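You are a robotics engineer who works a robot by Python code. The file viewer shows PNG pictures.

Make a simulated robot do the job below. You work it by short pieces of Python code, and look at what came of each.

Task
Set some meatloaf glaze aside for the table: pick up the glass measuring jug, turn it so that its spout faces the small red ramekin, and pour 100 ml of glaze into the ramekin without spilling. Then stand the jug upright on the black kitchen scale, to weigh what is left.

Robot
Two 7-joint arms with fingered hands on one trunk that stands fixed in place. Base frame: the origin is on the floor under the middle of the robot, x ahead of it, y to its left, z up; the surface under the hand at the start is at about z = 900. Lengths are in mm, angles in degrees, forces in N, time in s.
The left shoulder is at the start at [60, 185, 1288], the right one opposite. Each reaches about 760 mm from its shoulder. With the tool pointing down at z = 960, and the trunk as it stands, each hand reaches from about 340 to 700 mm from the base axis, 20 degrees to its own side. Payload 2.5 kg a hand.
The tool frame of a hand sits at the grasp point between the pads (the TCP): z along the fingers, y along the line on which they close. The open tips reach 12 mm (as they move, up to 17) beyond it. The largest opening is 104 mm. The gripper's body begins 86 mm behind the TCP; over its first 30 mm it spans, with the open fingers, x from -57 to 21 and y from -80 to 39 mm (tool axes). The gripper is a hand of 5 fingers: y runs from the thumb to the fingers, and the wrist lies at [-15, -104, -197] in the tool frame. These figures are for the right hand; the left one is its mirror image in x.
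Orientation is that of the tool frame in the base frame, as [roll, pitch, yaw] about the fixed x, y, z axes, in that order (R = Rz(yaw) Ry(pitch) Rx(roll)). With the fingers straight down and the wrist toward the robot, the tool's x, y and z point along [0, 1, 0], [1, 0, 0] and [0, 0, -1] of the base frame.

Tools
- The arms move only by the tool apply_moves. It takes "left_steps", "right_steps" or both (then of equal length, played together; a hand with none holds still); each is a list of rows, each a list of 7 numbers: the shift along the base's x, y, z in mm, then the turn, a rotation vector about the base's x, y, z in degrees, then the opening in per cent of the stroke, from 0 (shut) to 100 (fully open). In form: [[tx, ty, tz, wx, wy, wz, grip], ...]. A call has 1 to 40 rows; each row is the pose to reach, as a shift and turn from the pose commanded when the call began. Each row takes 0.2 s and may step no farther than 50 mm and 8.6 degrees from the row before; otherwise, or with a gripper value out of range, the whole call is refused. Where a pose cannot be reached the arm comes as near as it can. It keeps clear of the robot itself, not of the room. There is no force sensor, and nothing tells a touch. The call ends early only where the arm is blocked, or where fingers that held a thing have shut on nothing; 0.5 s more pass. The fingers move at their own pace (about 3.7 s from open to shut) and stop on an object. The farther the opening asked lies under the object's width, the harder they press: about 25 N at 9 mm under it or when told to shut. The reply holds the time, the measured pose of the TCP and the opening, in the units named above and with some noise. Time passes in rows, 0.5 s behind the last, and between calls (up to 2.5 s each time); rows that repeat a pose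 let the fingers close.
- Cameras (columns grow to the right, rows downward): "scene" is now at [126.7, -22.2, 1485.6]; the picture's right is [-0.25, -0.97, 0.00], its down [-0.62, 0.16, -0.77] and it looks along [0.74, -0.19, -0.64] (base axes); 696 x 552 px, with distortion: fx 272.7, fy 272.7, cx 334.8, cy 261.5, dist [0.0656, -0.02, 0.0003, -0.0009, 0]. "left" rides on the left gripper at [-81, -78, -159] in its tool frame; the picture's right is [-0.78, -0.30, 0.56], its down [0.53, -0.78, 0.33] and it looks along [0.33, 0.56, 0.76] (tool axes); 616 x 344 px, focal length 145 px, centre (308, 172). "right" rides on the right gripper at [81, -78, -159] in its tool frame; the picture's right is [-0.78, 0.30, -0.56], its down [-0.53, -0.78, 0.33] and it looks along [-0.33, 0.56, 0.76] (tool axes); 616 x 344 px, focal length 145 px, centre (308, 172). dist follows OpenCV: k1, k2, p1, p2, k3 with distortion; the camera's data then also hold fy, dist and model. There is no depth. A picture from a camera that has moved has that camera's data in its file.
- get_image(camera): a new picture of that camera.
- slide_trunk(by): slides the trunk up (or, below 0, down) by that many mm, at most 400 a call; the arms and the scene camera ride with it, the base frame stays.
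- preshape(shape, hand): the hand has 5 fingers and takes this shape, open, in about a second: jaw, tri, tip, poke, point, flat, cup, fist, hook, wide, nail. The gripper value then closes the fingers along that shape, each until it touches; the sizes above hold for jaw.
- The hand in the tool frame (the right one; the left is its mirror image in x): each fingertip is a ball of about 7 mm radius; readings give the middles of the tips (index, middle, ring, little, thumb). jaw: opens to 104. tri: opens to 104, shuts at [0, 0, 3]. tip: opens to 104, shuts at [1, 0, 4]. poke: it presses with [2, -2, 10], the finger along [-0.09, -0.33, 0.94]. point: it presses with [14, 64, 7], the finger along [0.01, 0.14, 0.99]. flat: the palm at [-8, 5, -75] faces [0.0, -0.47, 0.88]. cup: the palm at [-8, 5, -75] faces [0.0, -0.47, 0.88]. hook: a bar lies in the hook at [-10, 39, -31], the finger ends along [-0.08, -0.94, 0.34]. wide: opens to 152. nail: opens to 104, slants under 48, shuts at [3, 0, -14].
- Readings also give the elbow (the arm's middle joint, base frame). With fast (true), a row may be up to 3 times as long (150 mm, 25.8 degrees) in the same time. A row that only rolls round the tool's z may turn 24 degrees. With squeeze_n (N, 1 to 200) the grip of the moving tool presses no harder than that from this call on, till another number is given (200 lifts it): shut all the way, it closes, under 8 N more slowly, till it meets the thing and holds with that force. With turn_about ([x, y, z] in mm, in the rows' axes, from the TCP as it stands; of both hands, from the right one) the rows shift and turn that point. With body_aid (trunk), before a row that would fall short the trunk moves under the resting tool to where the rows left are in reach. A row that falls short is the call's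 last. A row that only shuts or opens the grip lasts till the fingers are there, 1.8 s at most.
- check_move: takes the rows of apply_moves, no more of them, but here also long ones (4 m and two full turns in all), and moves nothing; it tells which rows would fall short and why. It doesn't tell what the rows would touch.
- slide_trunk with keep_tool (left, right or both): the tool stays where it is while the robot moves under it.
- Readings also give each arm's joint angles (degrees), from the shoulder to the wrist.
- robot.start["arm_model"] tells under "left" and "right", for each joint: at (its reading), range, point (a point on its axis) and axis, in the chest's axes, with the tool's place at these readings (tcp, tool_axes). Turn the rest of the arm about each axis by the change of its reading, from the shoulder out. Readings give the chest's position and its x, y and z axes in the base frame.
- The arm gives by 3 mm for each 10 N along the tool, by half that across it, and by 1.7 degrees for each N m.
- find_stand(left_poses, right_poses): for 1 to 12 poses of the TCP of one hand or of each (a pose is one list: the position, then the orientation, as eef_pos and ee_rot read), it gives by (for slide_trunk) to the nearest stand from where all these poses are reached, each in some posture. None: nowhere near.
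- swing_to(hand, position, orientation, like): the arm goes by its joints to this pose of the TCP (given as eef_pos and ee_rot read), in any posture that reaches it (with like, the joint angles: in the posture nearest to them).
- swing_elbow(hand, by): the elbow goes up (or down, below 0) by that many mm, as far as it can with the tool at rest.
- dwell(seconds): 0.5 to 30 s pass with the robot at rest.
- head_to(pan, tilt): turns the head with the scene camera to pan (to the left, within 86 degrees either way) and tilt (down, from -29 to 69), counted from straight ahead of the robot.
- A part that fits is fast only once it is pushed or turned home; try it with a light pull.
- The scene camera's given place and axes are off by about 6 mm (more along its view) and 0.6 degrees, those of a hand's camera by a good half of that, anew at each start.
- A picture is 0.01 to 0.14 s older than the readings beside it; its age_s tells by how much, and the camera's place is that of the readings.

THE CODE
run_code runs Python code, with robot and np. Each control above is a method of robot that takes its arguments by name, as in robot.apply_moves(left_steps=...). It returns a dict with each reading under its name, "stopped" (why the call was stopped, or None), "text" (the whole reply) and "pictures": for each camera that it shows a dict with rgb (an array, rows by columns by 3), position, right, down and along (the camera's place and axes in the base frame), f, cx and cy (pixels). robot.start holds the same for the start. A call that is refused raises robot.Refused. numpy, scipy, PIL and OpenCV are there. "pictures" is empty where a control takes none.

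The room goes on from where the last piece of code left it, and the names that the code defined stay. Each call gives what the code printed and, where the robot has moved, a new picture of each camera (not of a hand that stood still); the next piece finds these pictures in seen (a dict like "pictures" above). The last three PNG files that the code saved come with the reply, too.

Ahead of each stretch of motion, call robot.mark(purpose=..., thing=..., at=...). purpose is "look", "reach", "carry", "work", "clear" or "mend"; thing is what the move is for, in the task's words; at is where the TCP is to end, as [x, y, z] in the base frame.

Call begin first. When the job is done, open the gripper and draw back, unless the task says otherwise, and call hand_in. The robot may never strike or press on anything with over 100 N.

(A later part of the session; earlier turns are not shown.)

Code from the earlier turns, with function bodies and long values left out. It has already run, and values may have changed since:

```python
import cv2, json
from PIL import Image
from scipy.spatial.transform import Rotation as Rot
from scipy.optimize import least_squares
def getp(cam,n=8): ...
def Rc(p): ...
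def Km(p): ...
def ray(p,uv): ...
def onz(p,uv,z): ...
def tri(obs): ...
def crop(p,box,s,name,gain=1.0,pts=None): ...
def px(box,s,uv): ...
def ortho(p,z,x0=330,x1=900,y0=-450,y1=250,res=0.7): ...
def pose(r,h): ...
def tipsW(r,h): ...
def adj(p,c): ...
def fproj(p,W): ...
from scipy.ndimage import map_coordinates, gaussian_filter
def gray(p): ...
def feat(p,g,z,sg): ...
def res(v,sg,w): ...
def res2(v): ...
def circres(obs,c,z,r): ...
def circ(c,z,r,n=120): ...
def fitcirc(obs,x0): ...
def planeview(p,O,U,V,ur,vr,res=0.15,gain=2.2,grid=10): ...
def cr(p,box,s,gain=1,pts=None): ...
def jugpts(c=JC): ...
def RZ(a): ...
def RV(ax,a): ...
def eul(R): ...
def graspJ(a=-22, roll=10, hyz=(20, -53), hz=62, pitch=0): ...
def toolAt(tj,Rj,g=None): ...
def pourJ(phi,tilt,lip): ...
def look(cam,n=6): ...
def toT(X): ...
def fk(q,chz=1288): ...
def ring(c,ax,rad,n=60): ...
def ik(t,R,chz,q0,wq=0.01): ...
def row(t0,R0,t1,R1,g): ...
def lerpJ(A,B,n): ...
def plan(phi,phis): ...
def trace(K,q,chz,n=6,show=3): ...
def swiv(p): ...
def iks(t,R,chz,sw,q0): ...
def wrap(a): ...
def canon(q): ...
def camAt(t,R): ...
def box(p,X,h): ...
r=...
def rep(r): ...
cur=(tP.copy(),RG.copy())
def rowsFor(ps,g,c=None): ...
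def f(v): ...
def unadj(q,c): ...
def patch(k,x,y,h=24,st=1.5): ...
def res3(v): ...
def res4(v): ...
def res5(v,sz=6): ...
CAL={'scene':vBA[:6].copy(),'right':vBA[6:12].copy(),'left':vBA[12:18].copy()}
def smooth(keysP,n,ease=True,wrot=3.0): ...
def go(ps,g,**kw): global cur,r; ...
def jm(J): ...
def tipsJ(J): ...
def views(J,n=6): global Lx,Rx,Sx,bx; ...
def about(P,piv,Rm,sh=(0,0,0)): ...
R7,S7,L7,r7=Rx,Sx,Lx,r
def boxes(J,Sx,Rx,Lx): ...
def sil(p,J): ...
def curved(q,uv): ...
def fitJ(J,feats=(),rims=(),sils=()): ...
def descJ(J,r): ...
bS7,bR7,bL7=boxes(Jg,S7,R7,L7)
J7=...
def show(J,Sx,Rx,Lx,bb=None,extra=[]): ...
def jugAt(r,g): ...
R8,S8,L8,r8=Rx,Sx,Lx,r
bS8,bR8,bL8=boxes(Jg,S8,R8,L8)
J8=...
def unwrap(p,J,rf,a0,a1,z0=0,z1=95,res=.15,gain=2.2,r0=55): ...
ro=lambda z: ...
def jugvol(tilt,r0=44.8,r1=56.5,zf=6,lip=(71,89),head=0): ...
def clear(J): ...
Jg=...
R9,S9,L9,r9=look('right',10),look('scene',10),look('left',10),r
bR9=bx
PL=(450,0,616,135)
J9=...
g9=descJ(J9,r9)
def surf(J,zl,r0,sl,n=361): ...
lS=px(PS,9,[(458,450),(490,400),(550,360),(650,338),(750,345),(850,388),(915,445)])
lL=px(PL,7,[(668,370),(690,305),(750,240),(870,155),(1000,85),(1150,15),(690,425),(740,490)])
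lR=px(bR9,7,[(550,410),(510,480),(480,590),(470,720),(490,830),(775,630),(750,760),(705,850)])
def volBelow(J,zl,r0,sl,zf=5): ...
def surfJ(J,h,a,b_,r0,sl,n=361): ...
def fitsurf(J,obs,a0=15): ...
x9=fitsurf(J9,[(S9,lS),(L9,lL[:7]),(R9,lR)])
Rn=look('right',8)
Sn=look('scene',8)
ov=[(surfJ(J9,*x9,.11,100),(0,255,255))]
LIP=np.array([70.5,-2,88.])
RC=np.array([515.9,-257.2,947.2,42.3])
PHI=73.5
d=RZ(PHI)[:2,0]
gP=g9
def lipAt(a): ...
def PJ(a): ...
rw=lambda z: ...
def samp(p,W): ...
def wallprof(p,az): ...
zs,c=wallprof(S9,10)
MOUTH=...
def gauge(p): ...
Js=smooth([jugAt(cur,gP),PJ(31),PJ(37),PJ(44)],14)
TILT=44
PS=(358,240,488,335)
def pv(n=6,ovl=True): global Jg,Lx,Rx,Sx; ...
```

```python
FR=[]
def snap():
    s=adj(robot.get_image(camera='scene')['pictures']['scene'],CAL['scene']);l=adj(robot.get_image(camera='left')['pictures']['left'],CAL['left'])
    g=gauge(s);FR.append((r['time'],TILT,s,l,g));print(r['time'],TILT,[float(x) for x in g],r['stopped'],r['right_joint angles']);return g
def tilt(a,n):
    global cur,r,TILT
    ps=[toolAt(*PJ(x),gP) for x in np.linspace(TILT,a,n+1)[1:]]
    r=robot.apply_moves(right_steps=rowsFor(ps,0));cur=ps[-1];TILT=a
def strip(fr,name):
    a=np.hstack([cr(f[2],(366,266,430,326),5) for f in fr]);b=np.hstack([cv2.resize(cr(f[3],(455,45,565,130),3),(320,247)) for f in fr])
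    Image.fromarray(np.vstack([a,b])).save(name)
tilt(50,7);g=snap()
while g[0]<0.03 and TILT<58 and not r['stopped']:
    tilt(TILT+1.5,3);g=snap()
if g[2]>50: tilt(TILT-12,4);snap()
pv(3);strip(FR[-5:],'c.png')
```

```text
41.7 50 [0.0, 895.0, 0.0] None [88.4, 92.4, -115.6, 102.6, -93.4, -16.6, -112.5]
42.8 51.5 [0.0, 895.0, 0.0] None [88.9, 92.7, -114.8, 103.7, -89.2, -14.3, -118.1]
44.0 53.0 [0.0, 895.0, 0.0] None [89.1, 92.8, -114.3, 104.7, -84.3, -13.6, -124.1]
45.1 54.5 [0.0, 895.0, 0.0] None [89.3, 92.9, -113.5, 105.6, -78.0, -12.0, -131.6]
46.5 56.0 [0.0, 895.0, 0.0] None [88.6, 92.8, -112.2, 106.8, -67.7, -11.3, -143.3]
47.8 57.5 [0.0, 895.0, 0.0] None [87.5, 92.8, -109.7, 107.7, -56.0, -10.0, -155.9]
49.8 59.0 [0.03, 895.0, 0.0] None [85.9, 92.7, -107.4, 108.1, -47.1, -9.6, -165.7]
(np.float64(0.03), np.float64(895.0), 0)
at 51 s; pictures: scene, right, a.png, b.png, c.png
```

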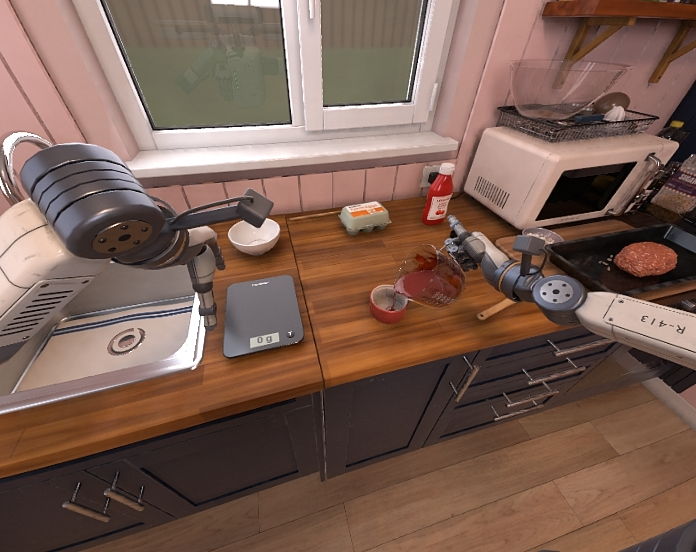

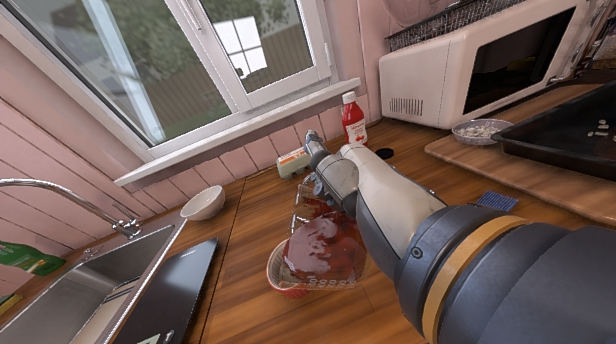

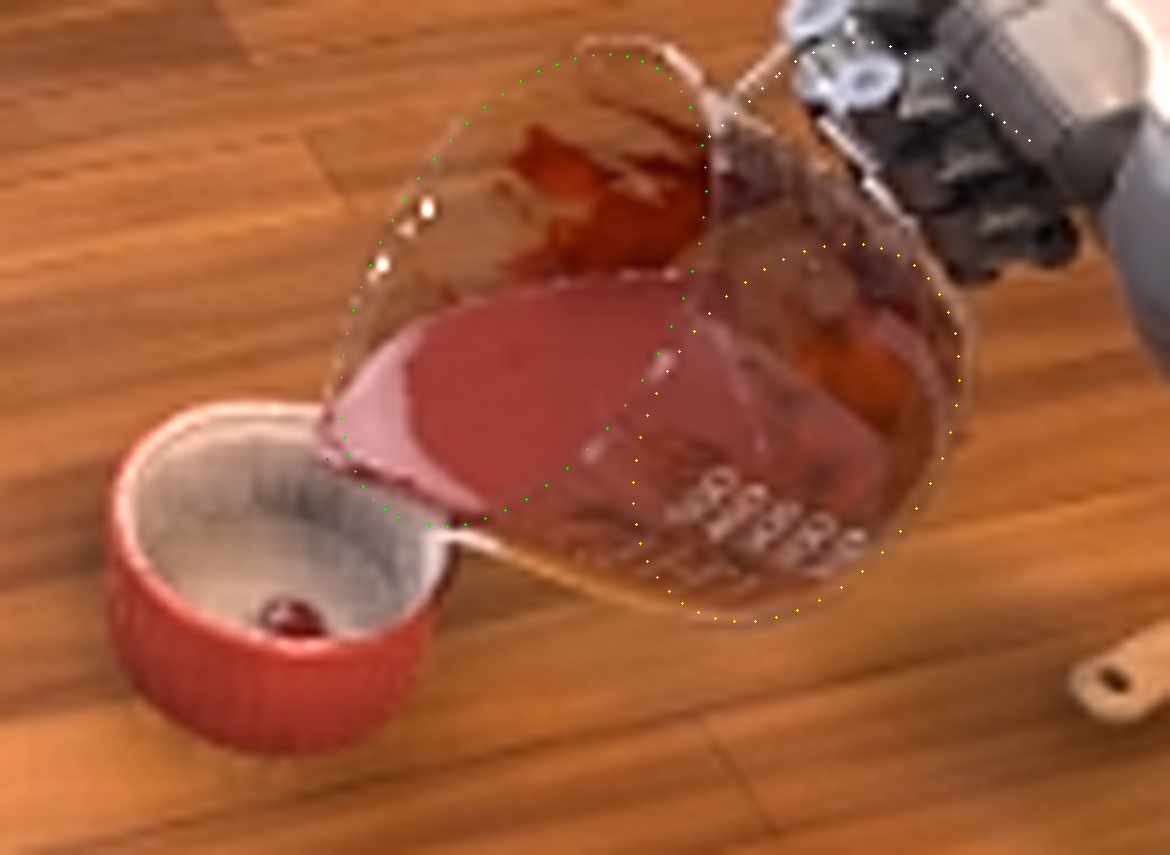

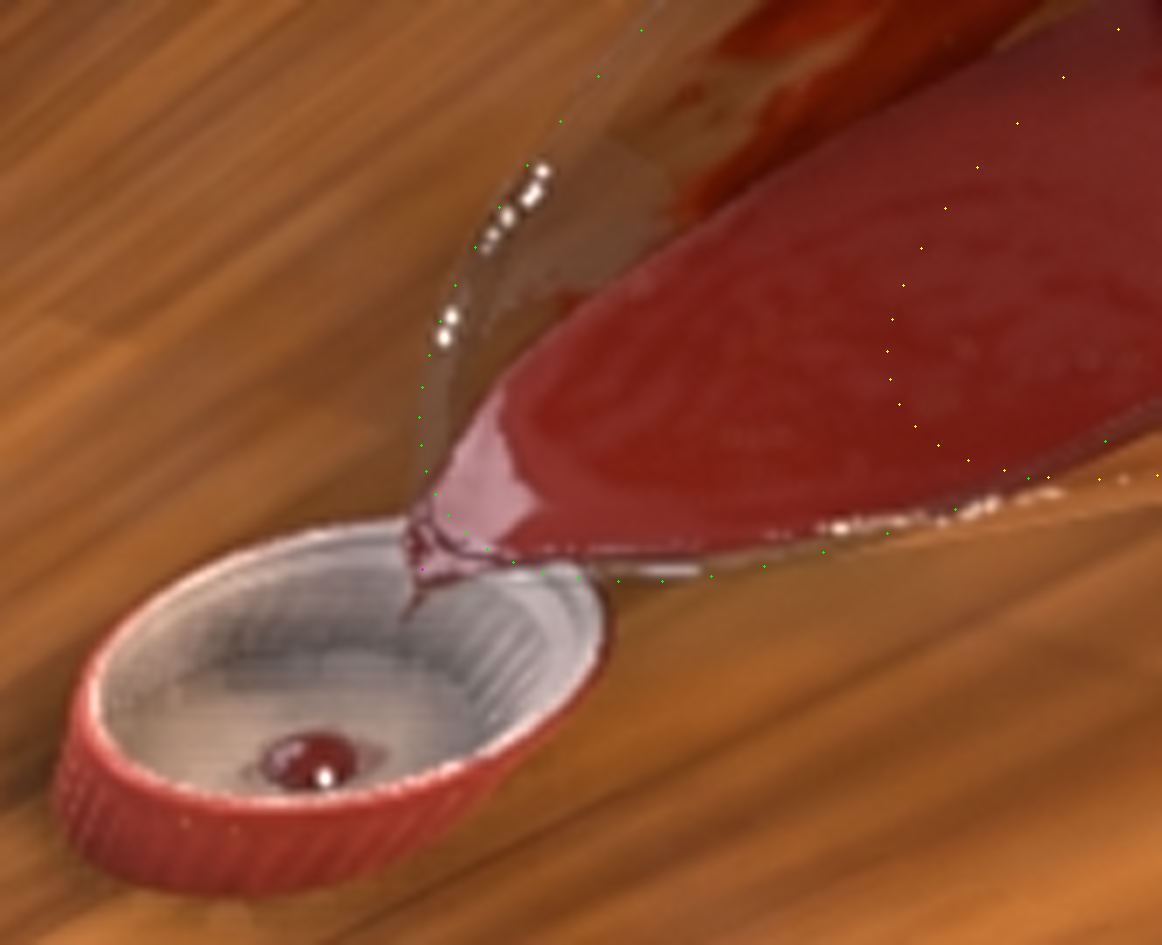

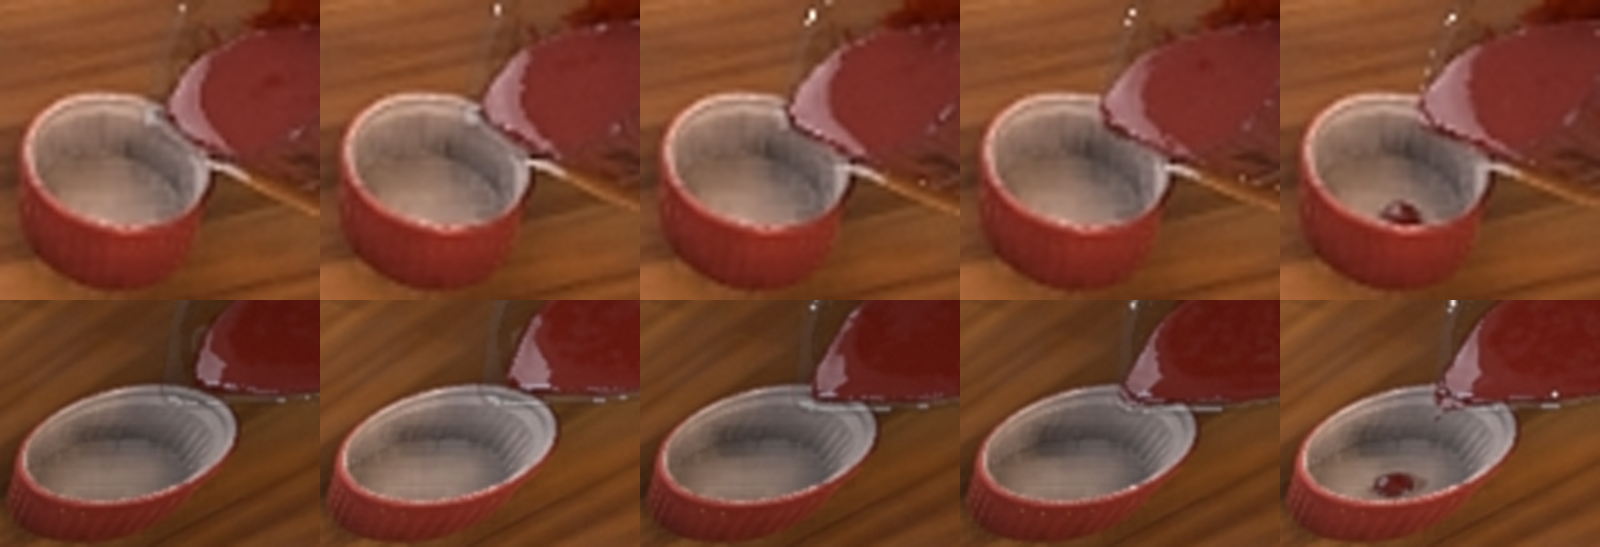

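```python
for a in (65,70,75,85):
    print(a,robot.check_move(right_steps=rowsFor([toolAt(*PJ(x),gP) for x in np.arange(60,a+.1,1)],0))['text'].split('\n')[0])
q=np.array(r['right_joint angles']);print(swiv(fk(q,1228)[2]))
for a in range(60,86,2):
    q,e=ik(*toolAt(*PJ(a),gP),1228,q,wq=.03);print(a,np.round(q),round(e,1),round(swiv(fk(q,1228)[2])))
print(tri([(Sx,px(PS,9,(293,622))),(Lx,px(PL,7,(312,765)))]))
t,R=pose(r,'right');print(t-cur[0],np.degrees(Rot.from_matrix(R@cur[1].T).as_rotvec()))
for a in range(40,66,2): print(a,round(jugvol(a,50,59,5,(62,88))),end='; ')
print(gauge(look('scene',2)))
```

```text
65 every row is in reach
70 every row is in reach
75 every row is in reach
85 every row is in reach
103.58489739333017
60 [  85.   93. -106.  109.  -42.  -10. -172.] 0.0 103
62 [  26.   93.  -49.  109.  -41.  -12. -172.] 1.1 106
64 [  -4.   97.  -20.  111.  -38.  -15. -172.] 0.1 111
66 [ -12.  101.  -14.  112.  -37.  -17. -172.] 0.0 114
68 [ -16.  104.  -11.  113.  -35.  -19. -172.] 0.0 118
70 [ -19.  108.   -9.  114.  -34.  -21. -172.] 0.0 121
72 [ -21.  112.   -8.  114.  -32.  -23. -172.] 0.0 125
74 [ -23.  115.   -8.  115.  -30.  -25. -172.] 0.0 128
76 [ -24.  119.   -8.  116.  -28.  -27. -172.] 0.0 131
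78 [ -25.  123.   -7.  117.  -26.  -29. -172.] 0.0 135
80 [ -26.  126.   -7.  118.  -24.  -30. -172.] 0.0 138
82 [ -27.  130.   -7.  118.  -22.  -31. -172.] 0.0 141
84 [ -28.  133.   -7.  119.  -20.  -33. -172.] 0.0 144
(array([ 507.15128974, -260.64039933,  912.53067188]), [array([-0.47,  0.69]), array([ 0.72, -1.1 ])])
[-0.19424849  0.44627967  0.0211199 ] [-0.12270849  0.18244487  0.03113126]
40 280; 42 253; 44 228; 46 205; 48 184; 50 163; 52 145; 54 127; 56 111; 58 96; 60 82; 62 70; 64 58; (np.float64(0.18), np.float64(895.0), 0)
at 54 s; pictures: scene
```

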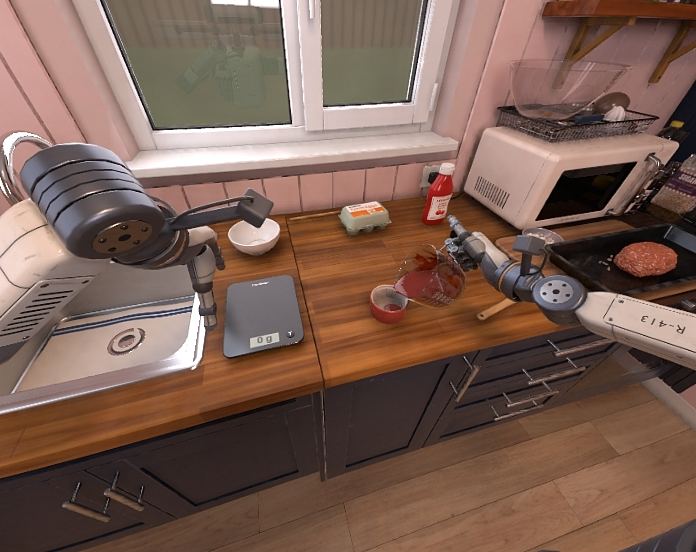

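```python
for k in (0.5,1.0,1.5):
    q=np.array(r['right_joint angles']);pp=[]
    for a in np.arange(60,81,1):
        P_=toolAt(*pourJ(PHI+k*(a-59),a,lipAt(a)),gP);pp.append(P_)
        q,e=ik(*P_,1228,q,wq=.03)
        if a%4==0: print(k,a,np.round(q),round(e,1),round(swiv(fk(q,1228)[2])))
    print(robot.check_move(right_steps=rowsFor(pp,0))['text'].split('\n')[0])
pv(3)
```

```text
0.5 60 [  86.   92. -107.  108.  -45.   -9. -169.] 0.0 103
0.5 64 [   2.   94.  -24.  108.  -42.   -9. -172.] 0.2 107
0.5 68 [ -17.   99.   -6.  108.  -41.  -10. -172.] 0.0 111
0.5 72 [ -22.  103.   -2.  108.  -41.  -10. -172.] 0.0 115
0.5 76 [ -25.  108.   -0.  109.  -41.  -11. -172.] 0.0 119
0.5 80 [ -26.  113.    0.  109.  -40.  -12. -172.] 0.0 123
every row is in reach
1.0 60 [  86.   92. -107.  107.  -48.   -8. -165.] 0.0 103
1.0 64 [  83.   91. -101.  105.  -45.   -3. -172.] 0.5 102
1.0 68 [  93.   89. -109.  103.  -68.    2. -153.] 0.1 100
1.0 72 [  92.   87. -105.  101.  -60.    7. -164.] 0.0 99
1.0 76 [  92.   85. -104.  100.  -59.   11. -169.] 0.0 98
1.0 80 [  87.   84.  -97.   99.  -61.   15. -172.] 0.1 96
every row is in reach
1.5 60 [  87.   92. -108.  107.  -53.   -8. -161.] 0.0 103
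1.5 64 [  95.   90. -113.  102. -132.   -3.  -85.] 1.0 102
1.5 68 [ 128.   84. -147.   98. -164.   -9.  -55.] 1.5 106
1.5 72 [ 126.   80. -147.   93. -164.  -15.  -56.] 4.3 110
1.5 76 [ 125.   75. -147.   89. -164.  -21.  -59.] 6.8 113
1.5 80 [ 124.   71. -147.   85. -164.  -27.  -62.] 8.9 116
every row is in reach
(np.float64(0.21), np.float64(895.0), 0)
at 58 s; pictures: scene, a.png, b.png, c.png
```

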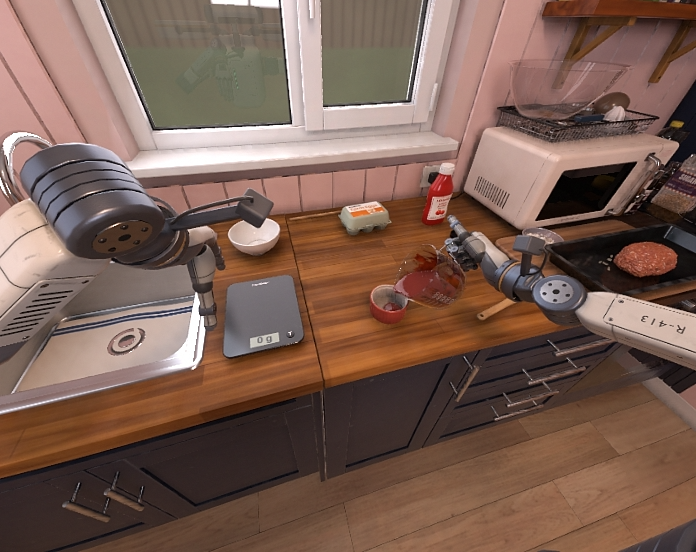

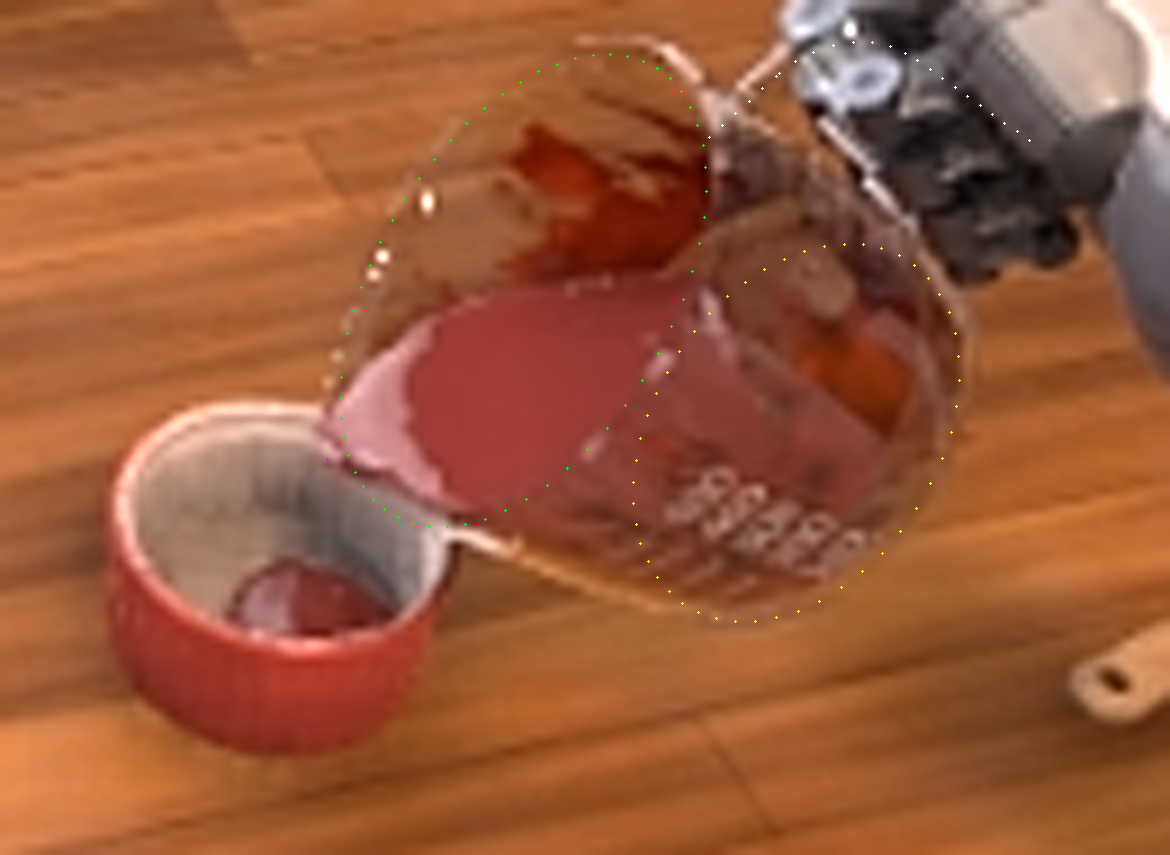

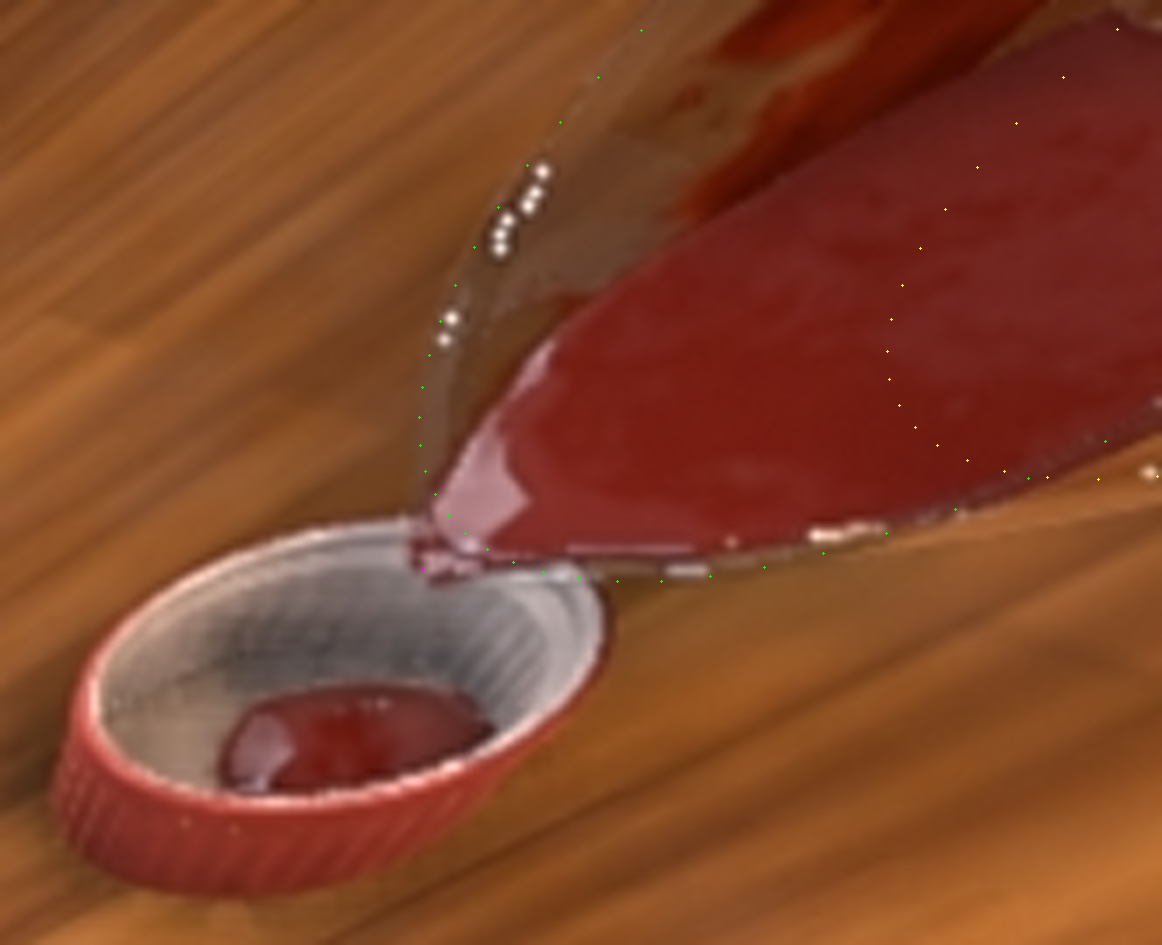

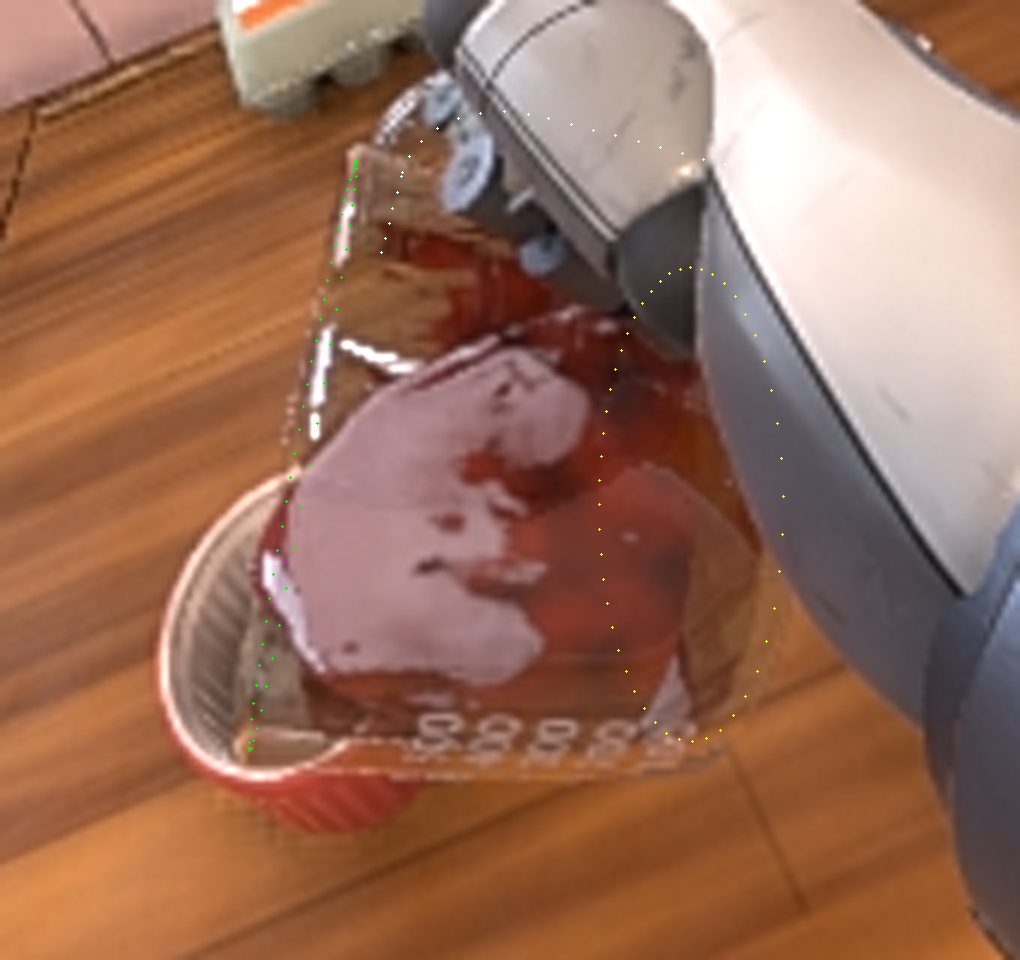

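```python
def lipAt(a): return np.array([RC[0]+1.5,RC[1]-3.5,np.interp(a,[15,24,35,42,50,60,70,85],[1030,1014,996,987,979,972,969,967])])
def nextphi(a,side_w=3.):
    q0=np.array(r['right_joint angles']);cz=r['chest position'][2]
    t0,R0m,_,_=fk(q0,cz);tm,Rm=pose(r,'right');dR=Rm@R0m.T;dt=tm-t0
    def f(v):
        t,R=toolAt(*pourJ(v[7],a,lipAt(a)),gP);a_,B,_,_=fk(v[:7],cz)
        return np.r_[a_+dt-t,np.degrees(Rot.from_matrix(dR@B@R.T).as_rotvec())*side_w,.1*(v[:7]-q0),.1*min(0,v[6]+160),.02*(v[7]-PHI)]
    o=least_squares(f,np.r_[q0,PHI]);return o.x[7],np.round(o.x[:7],1),np.linalg.norm(o.fun[:6])
def tilt(a,n,phi=None):
    global cur,r,TILT,PHI
    if phi is None: phi=nextphi(a)[0]
    l0=jugAt(cur,gP);l0=l0[0]+l0[1]@LIP-lipAt(TILT)
    ps=[toolAt(*pourJ(PHI+(phi-PHI)*s,TILT+(a-TILT)*s,lipAt(TILT+(a-TILT)*s)+l0*(1-s)),gP) for s in np.linspace(0,1,n+1)[1:]]
    r=robot.apply_moves(right_steps=rowsFor(ps,0));cur=ps[-1];TILT=a;PHI=phi
    t,R=pose(r,'right');print(' phi',round(phi,1),'err',np.round(t-cur[0],1),np.round(np.degrees(Rot.from_matrix(R@cur[1].T).as_rotvec()),1))
for a in (62,65,68,72,76):
    ph=nextphi(a);print(a,ph,clear(pourJ(ph[0],a,lipAt(a))))
if abs(nextphi(65)[0]-PHI)<10:
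    tilt(65,12);g=snap()
    pv(3)
```

```text
62 (np.float64(77.70677401876763), array([  87.2,   90.1, -106.1,  105. ,  -50.3,   -4.4, -164.8]), np.float64(0.06735287514906912)) (15, 48)
65 (np.float64(80.8616337794513), array([  88.4,   88.7, -105.4,  103.2,  -52.3,   -0.2, -165.5]), np.float64(0.11105354634538979)) (17, 51)
68 (np.float64(83.80269787841556), array([  89.7,   87.4, -104.9,  101.7,  -54.5,    3.4, -166. ]), np.float64(0.14367248973495098)) (18, 55)
72 (np.float64(87.46587681850491), array([  91.5,   85.6, -104.6,  100.3,  -57.5,    7.6, -166.6]), np.float64(0.17478073940501682)) (16, 60)
76 (np.float64(90.90183369131066), array([  93.2,   84. , -104.5,   99.4,  -60.4,   11. , -167.3]), np.float64(0.19578583107235153)) (16, 64)
 phi 80.9 err [0.9 0.8 2. ] [-0.  -0.3  0.3]
63.0 65 [0.13, 895.0, 0.0] None [87.2, 88.9, -103.9, 103.4, -44.7, 0.1, -173.4]
(np.float64(0.15), np.float64(895.0), 0)
at 64 s; pictures: scene, right, a.png, b.png, c.png
```

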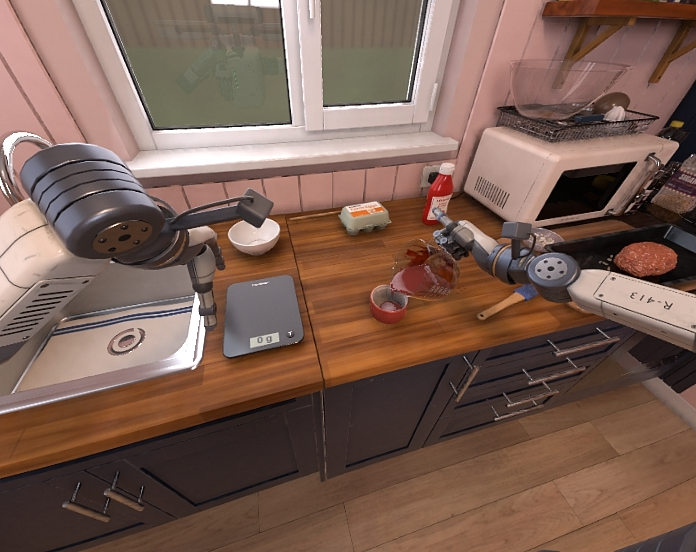

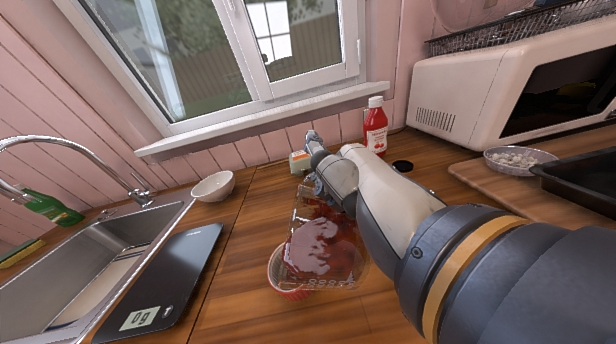

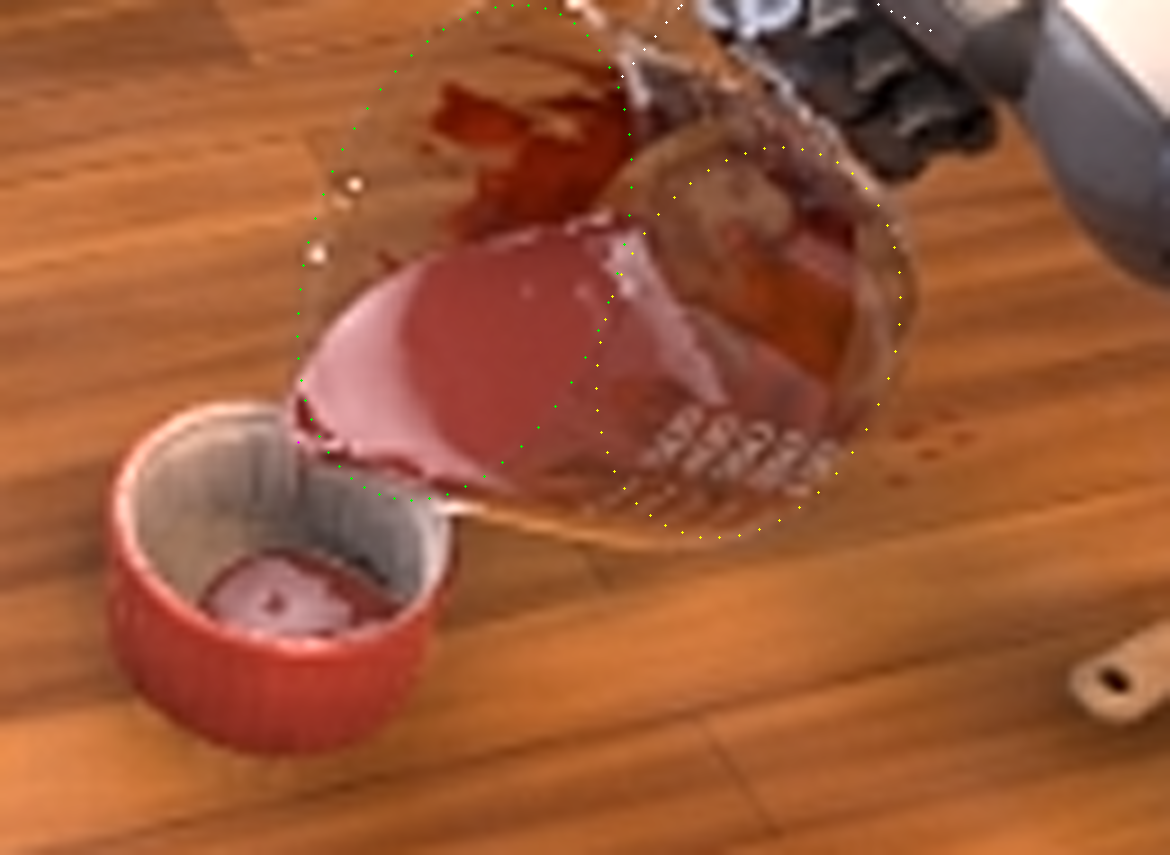

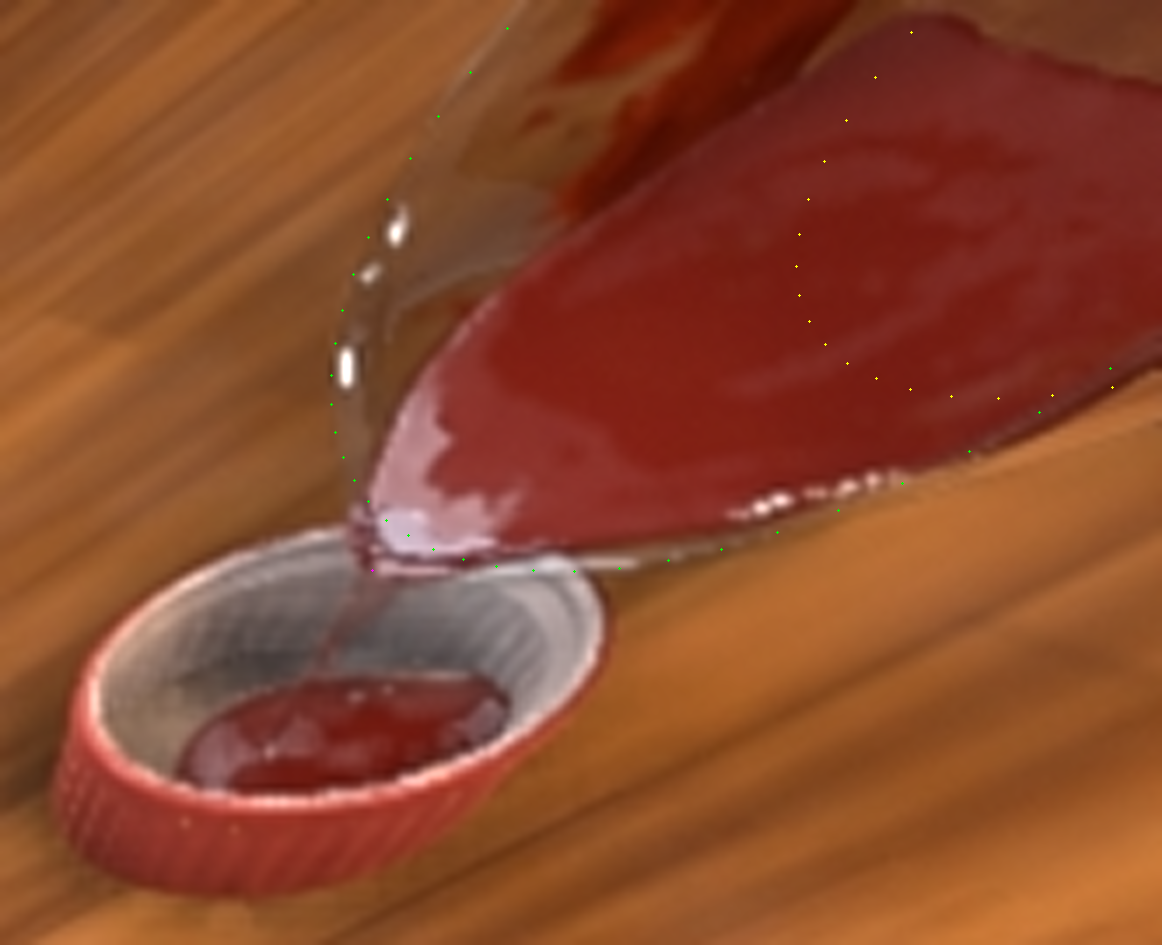

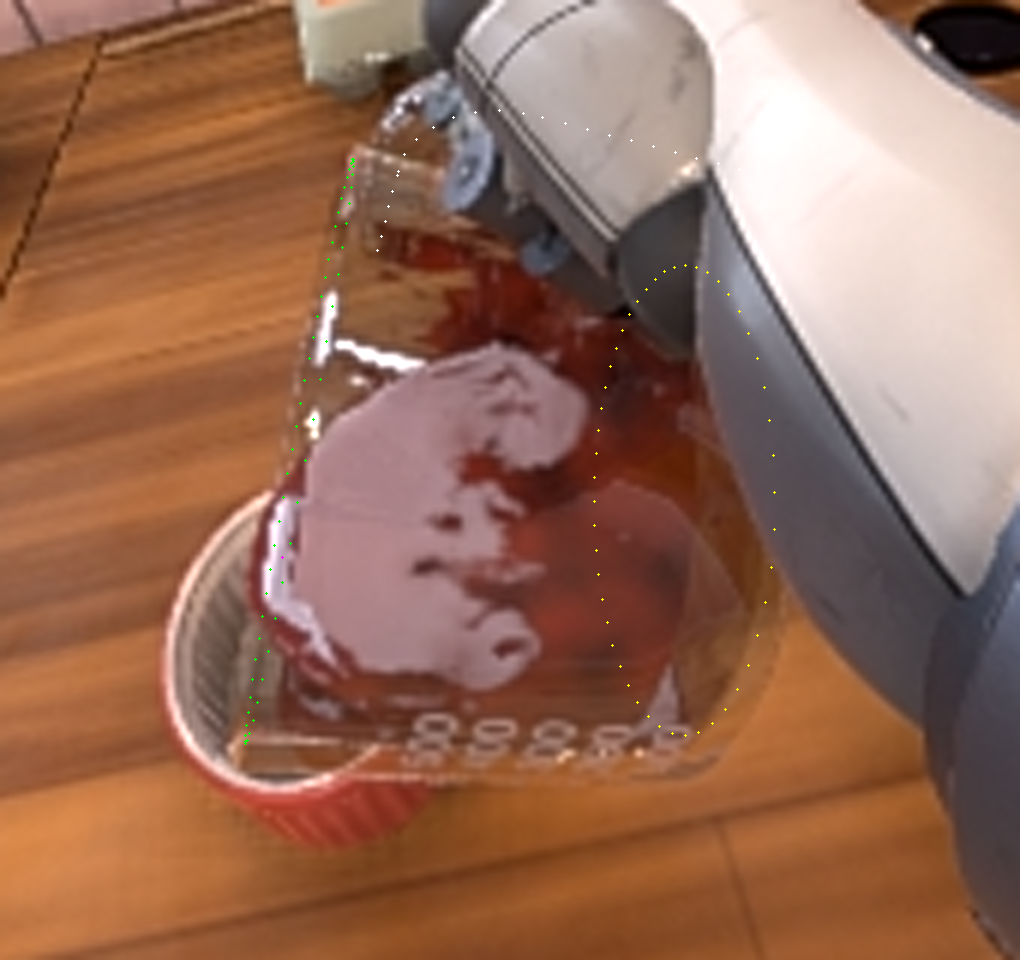

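```python
def isg(c): return (c[...,1]/c[...,0]<.62)|((c[...,2]>c[...,1]*.98)&(c[...,0]>1.17*c[...,1]))
def gauge(p):
    c=samp(p,MOUTH);red=np.mean(isg(c));lv=[]
    for az in range(5,51,5):
        zs,c=wallprof(p,az);k=isg(c);k[zs>941]=False
        vis=np.linalg.norm(onz(p,fproj(p,np.c_[RC[0]+rw(zs)*np.cos(np.radians(az)),RC[1]+rw(zs)*np.sin(np.radians(az)),zs]),947)[:,:2]-RC[:2],axis=1)<39
        k&=vis;lv.append(zs[k].max() if k.any() else 895)
    z=np.median(lv);return float(round(red,2)),float(z),round(max(0,np.pi*rw((z+908.5)/2)**2*(z-908.5)/1000))
QS=(366,266,430,326);QL=(455,45,565,130)
def pz(n=3):
    global Sx,Rx,Lx
    Sx,Lx,Rx=look('scene',n),look('left',n),look('right',n)
    ov=[(circ(RC,z,rw(z),40),c) for z,c in [(908.5,(255,255,0)),(919.7,(0,255,255)),(930.6,(0,255,0))]]
    crop(Sx,QS,14,'a.png',1.3,ov);crop(Lx,QL,10,'b.png',1.3,ov);crop(Rx,(255,170,385,310),7,'c.png',1.3,ov);print(gauge(Sx))
pz()
```

```text
(0.53, 895.0, 0)
at 67 s; pictures: a.png, b.png, c.png
```

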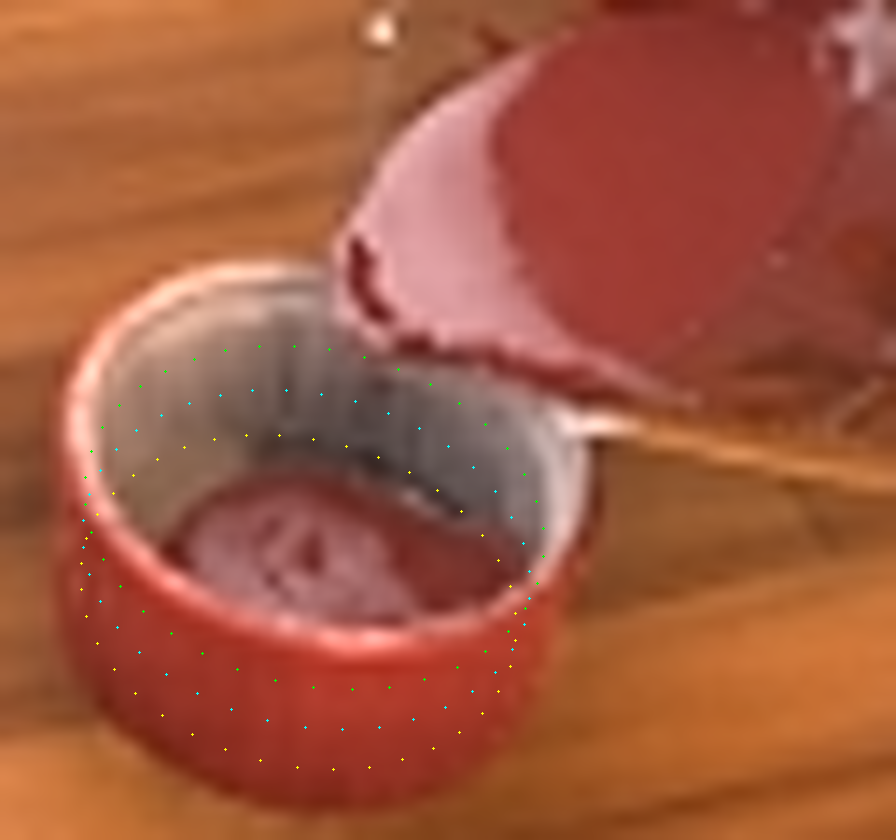

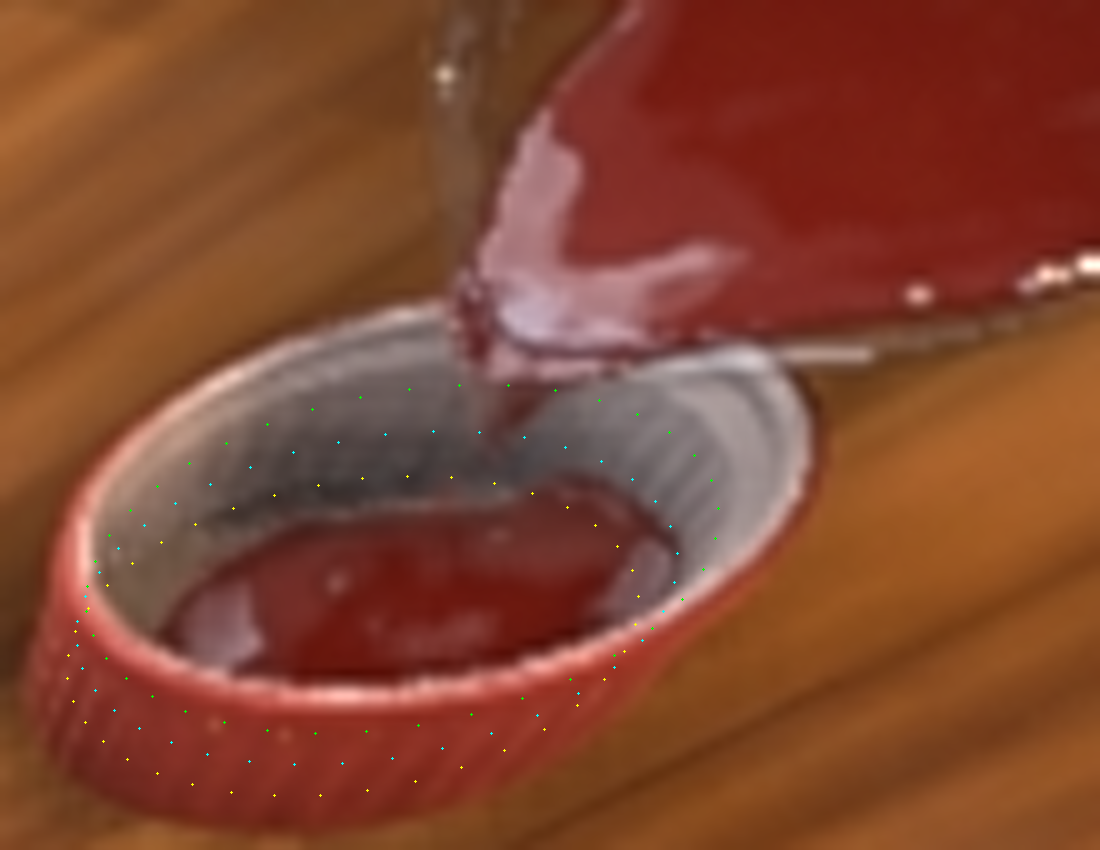

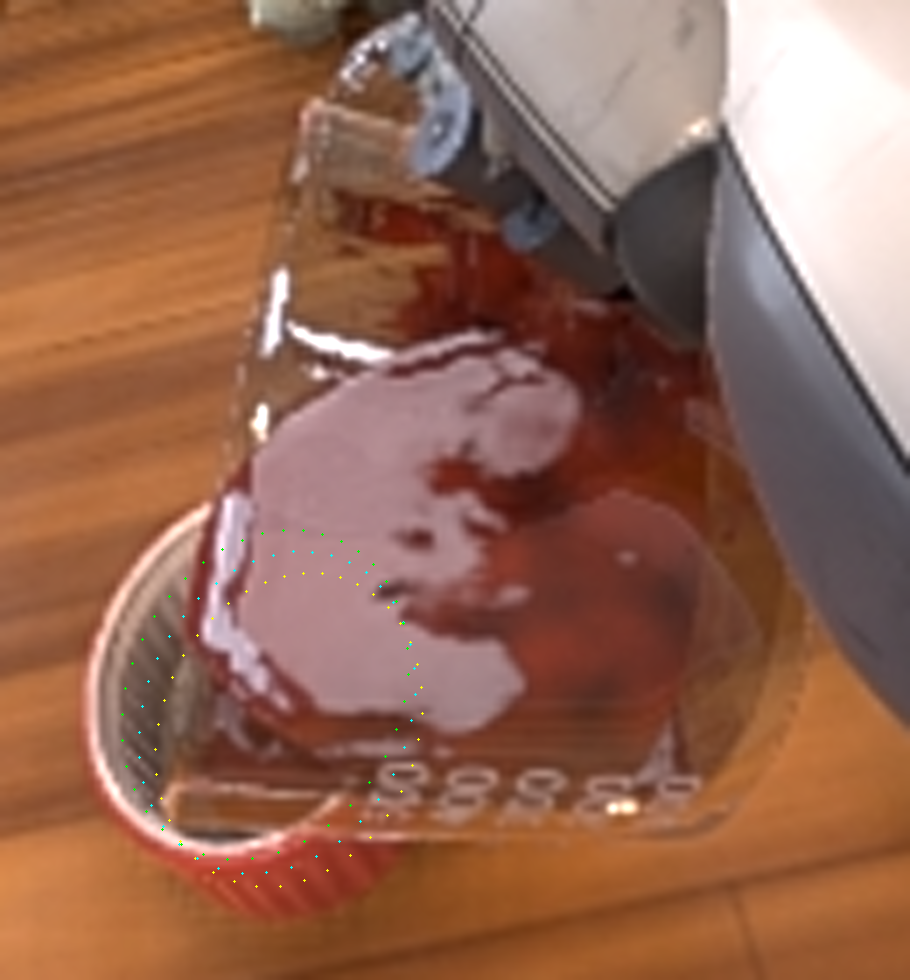

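```python
print(nextphi(70))
tilt(70,10);g=snap()
pz()
bq3=(480,25,616,200)
crop(R8,bq3,6,'c.png',1.8)
```

```text
(np.float64(86.15711290037758), array([  89.1,   86.6, -103.1,  100.7,  -52.6,    6.3, -170.1]), np.float64(0.07253538916512979))
 phi 86.2 err [-0.8 -0.2  1.2] [-0.1  0.1 -0.2]
71.7 70 [0.7, 895.0, 0.0] None [92.2, 86.4, -106.1, 100.8, -54.8, 6.3, -167.4]
(0.74, 896.25, 0)
at 73 s; pictures: scene, right, a.png, b.png, c.png
```

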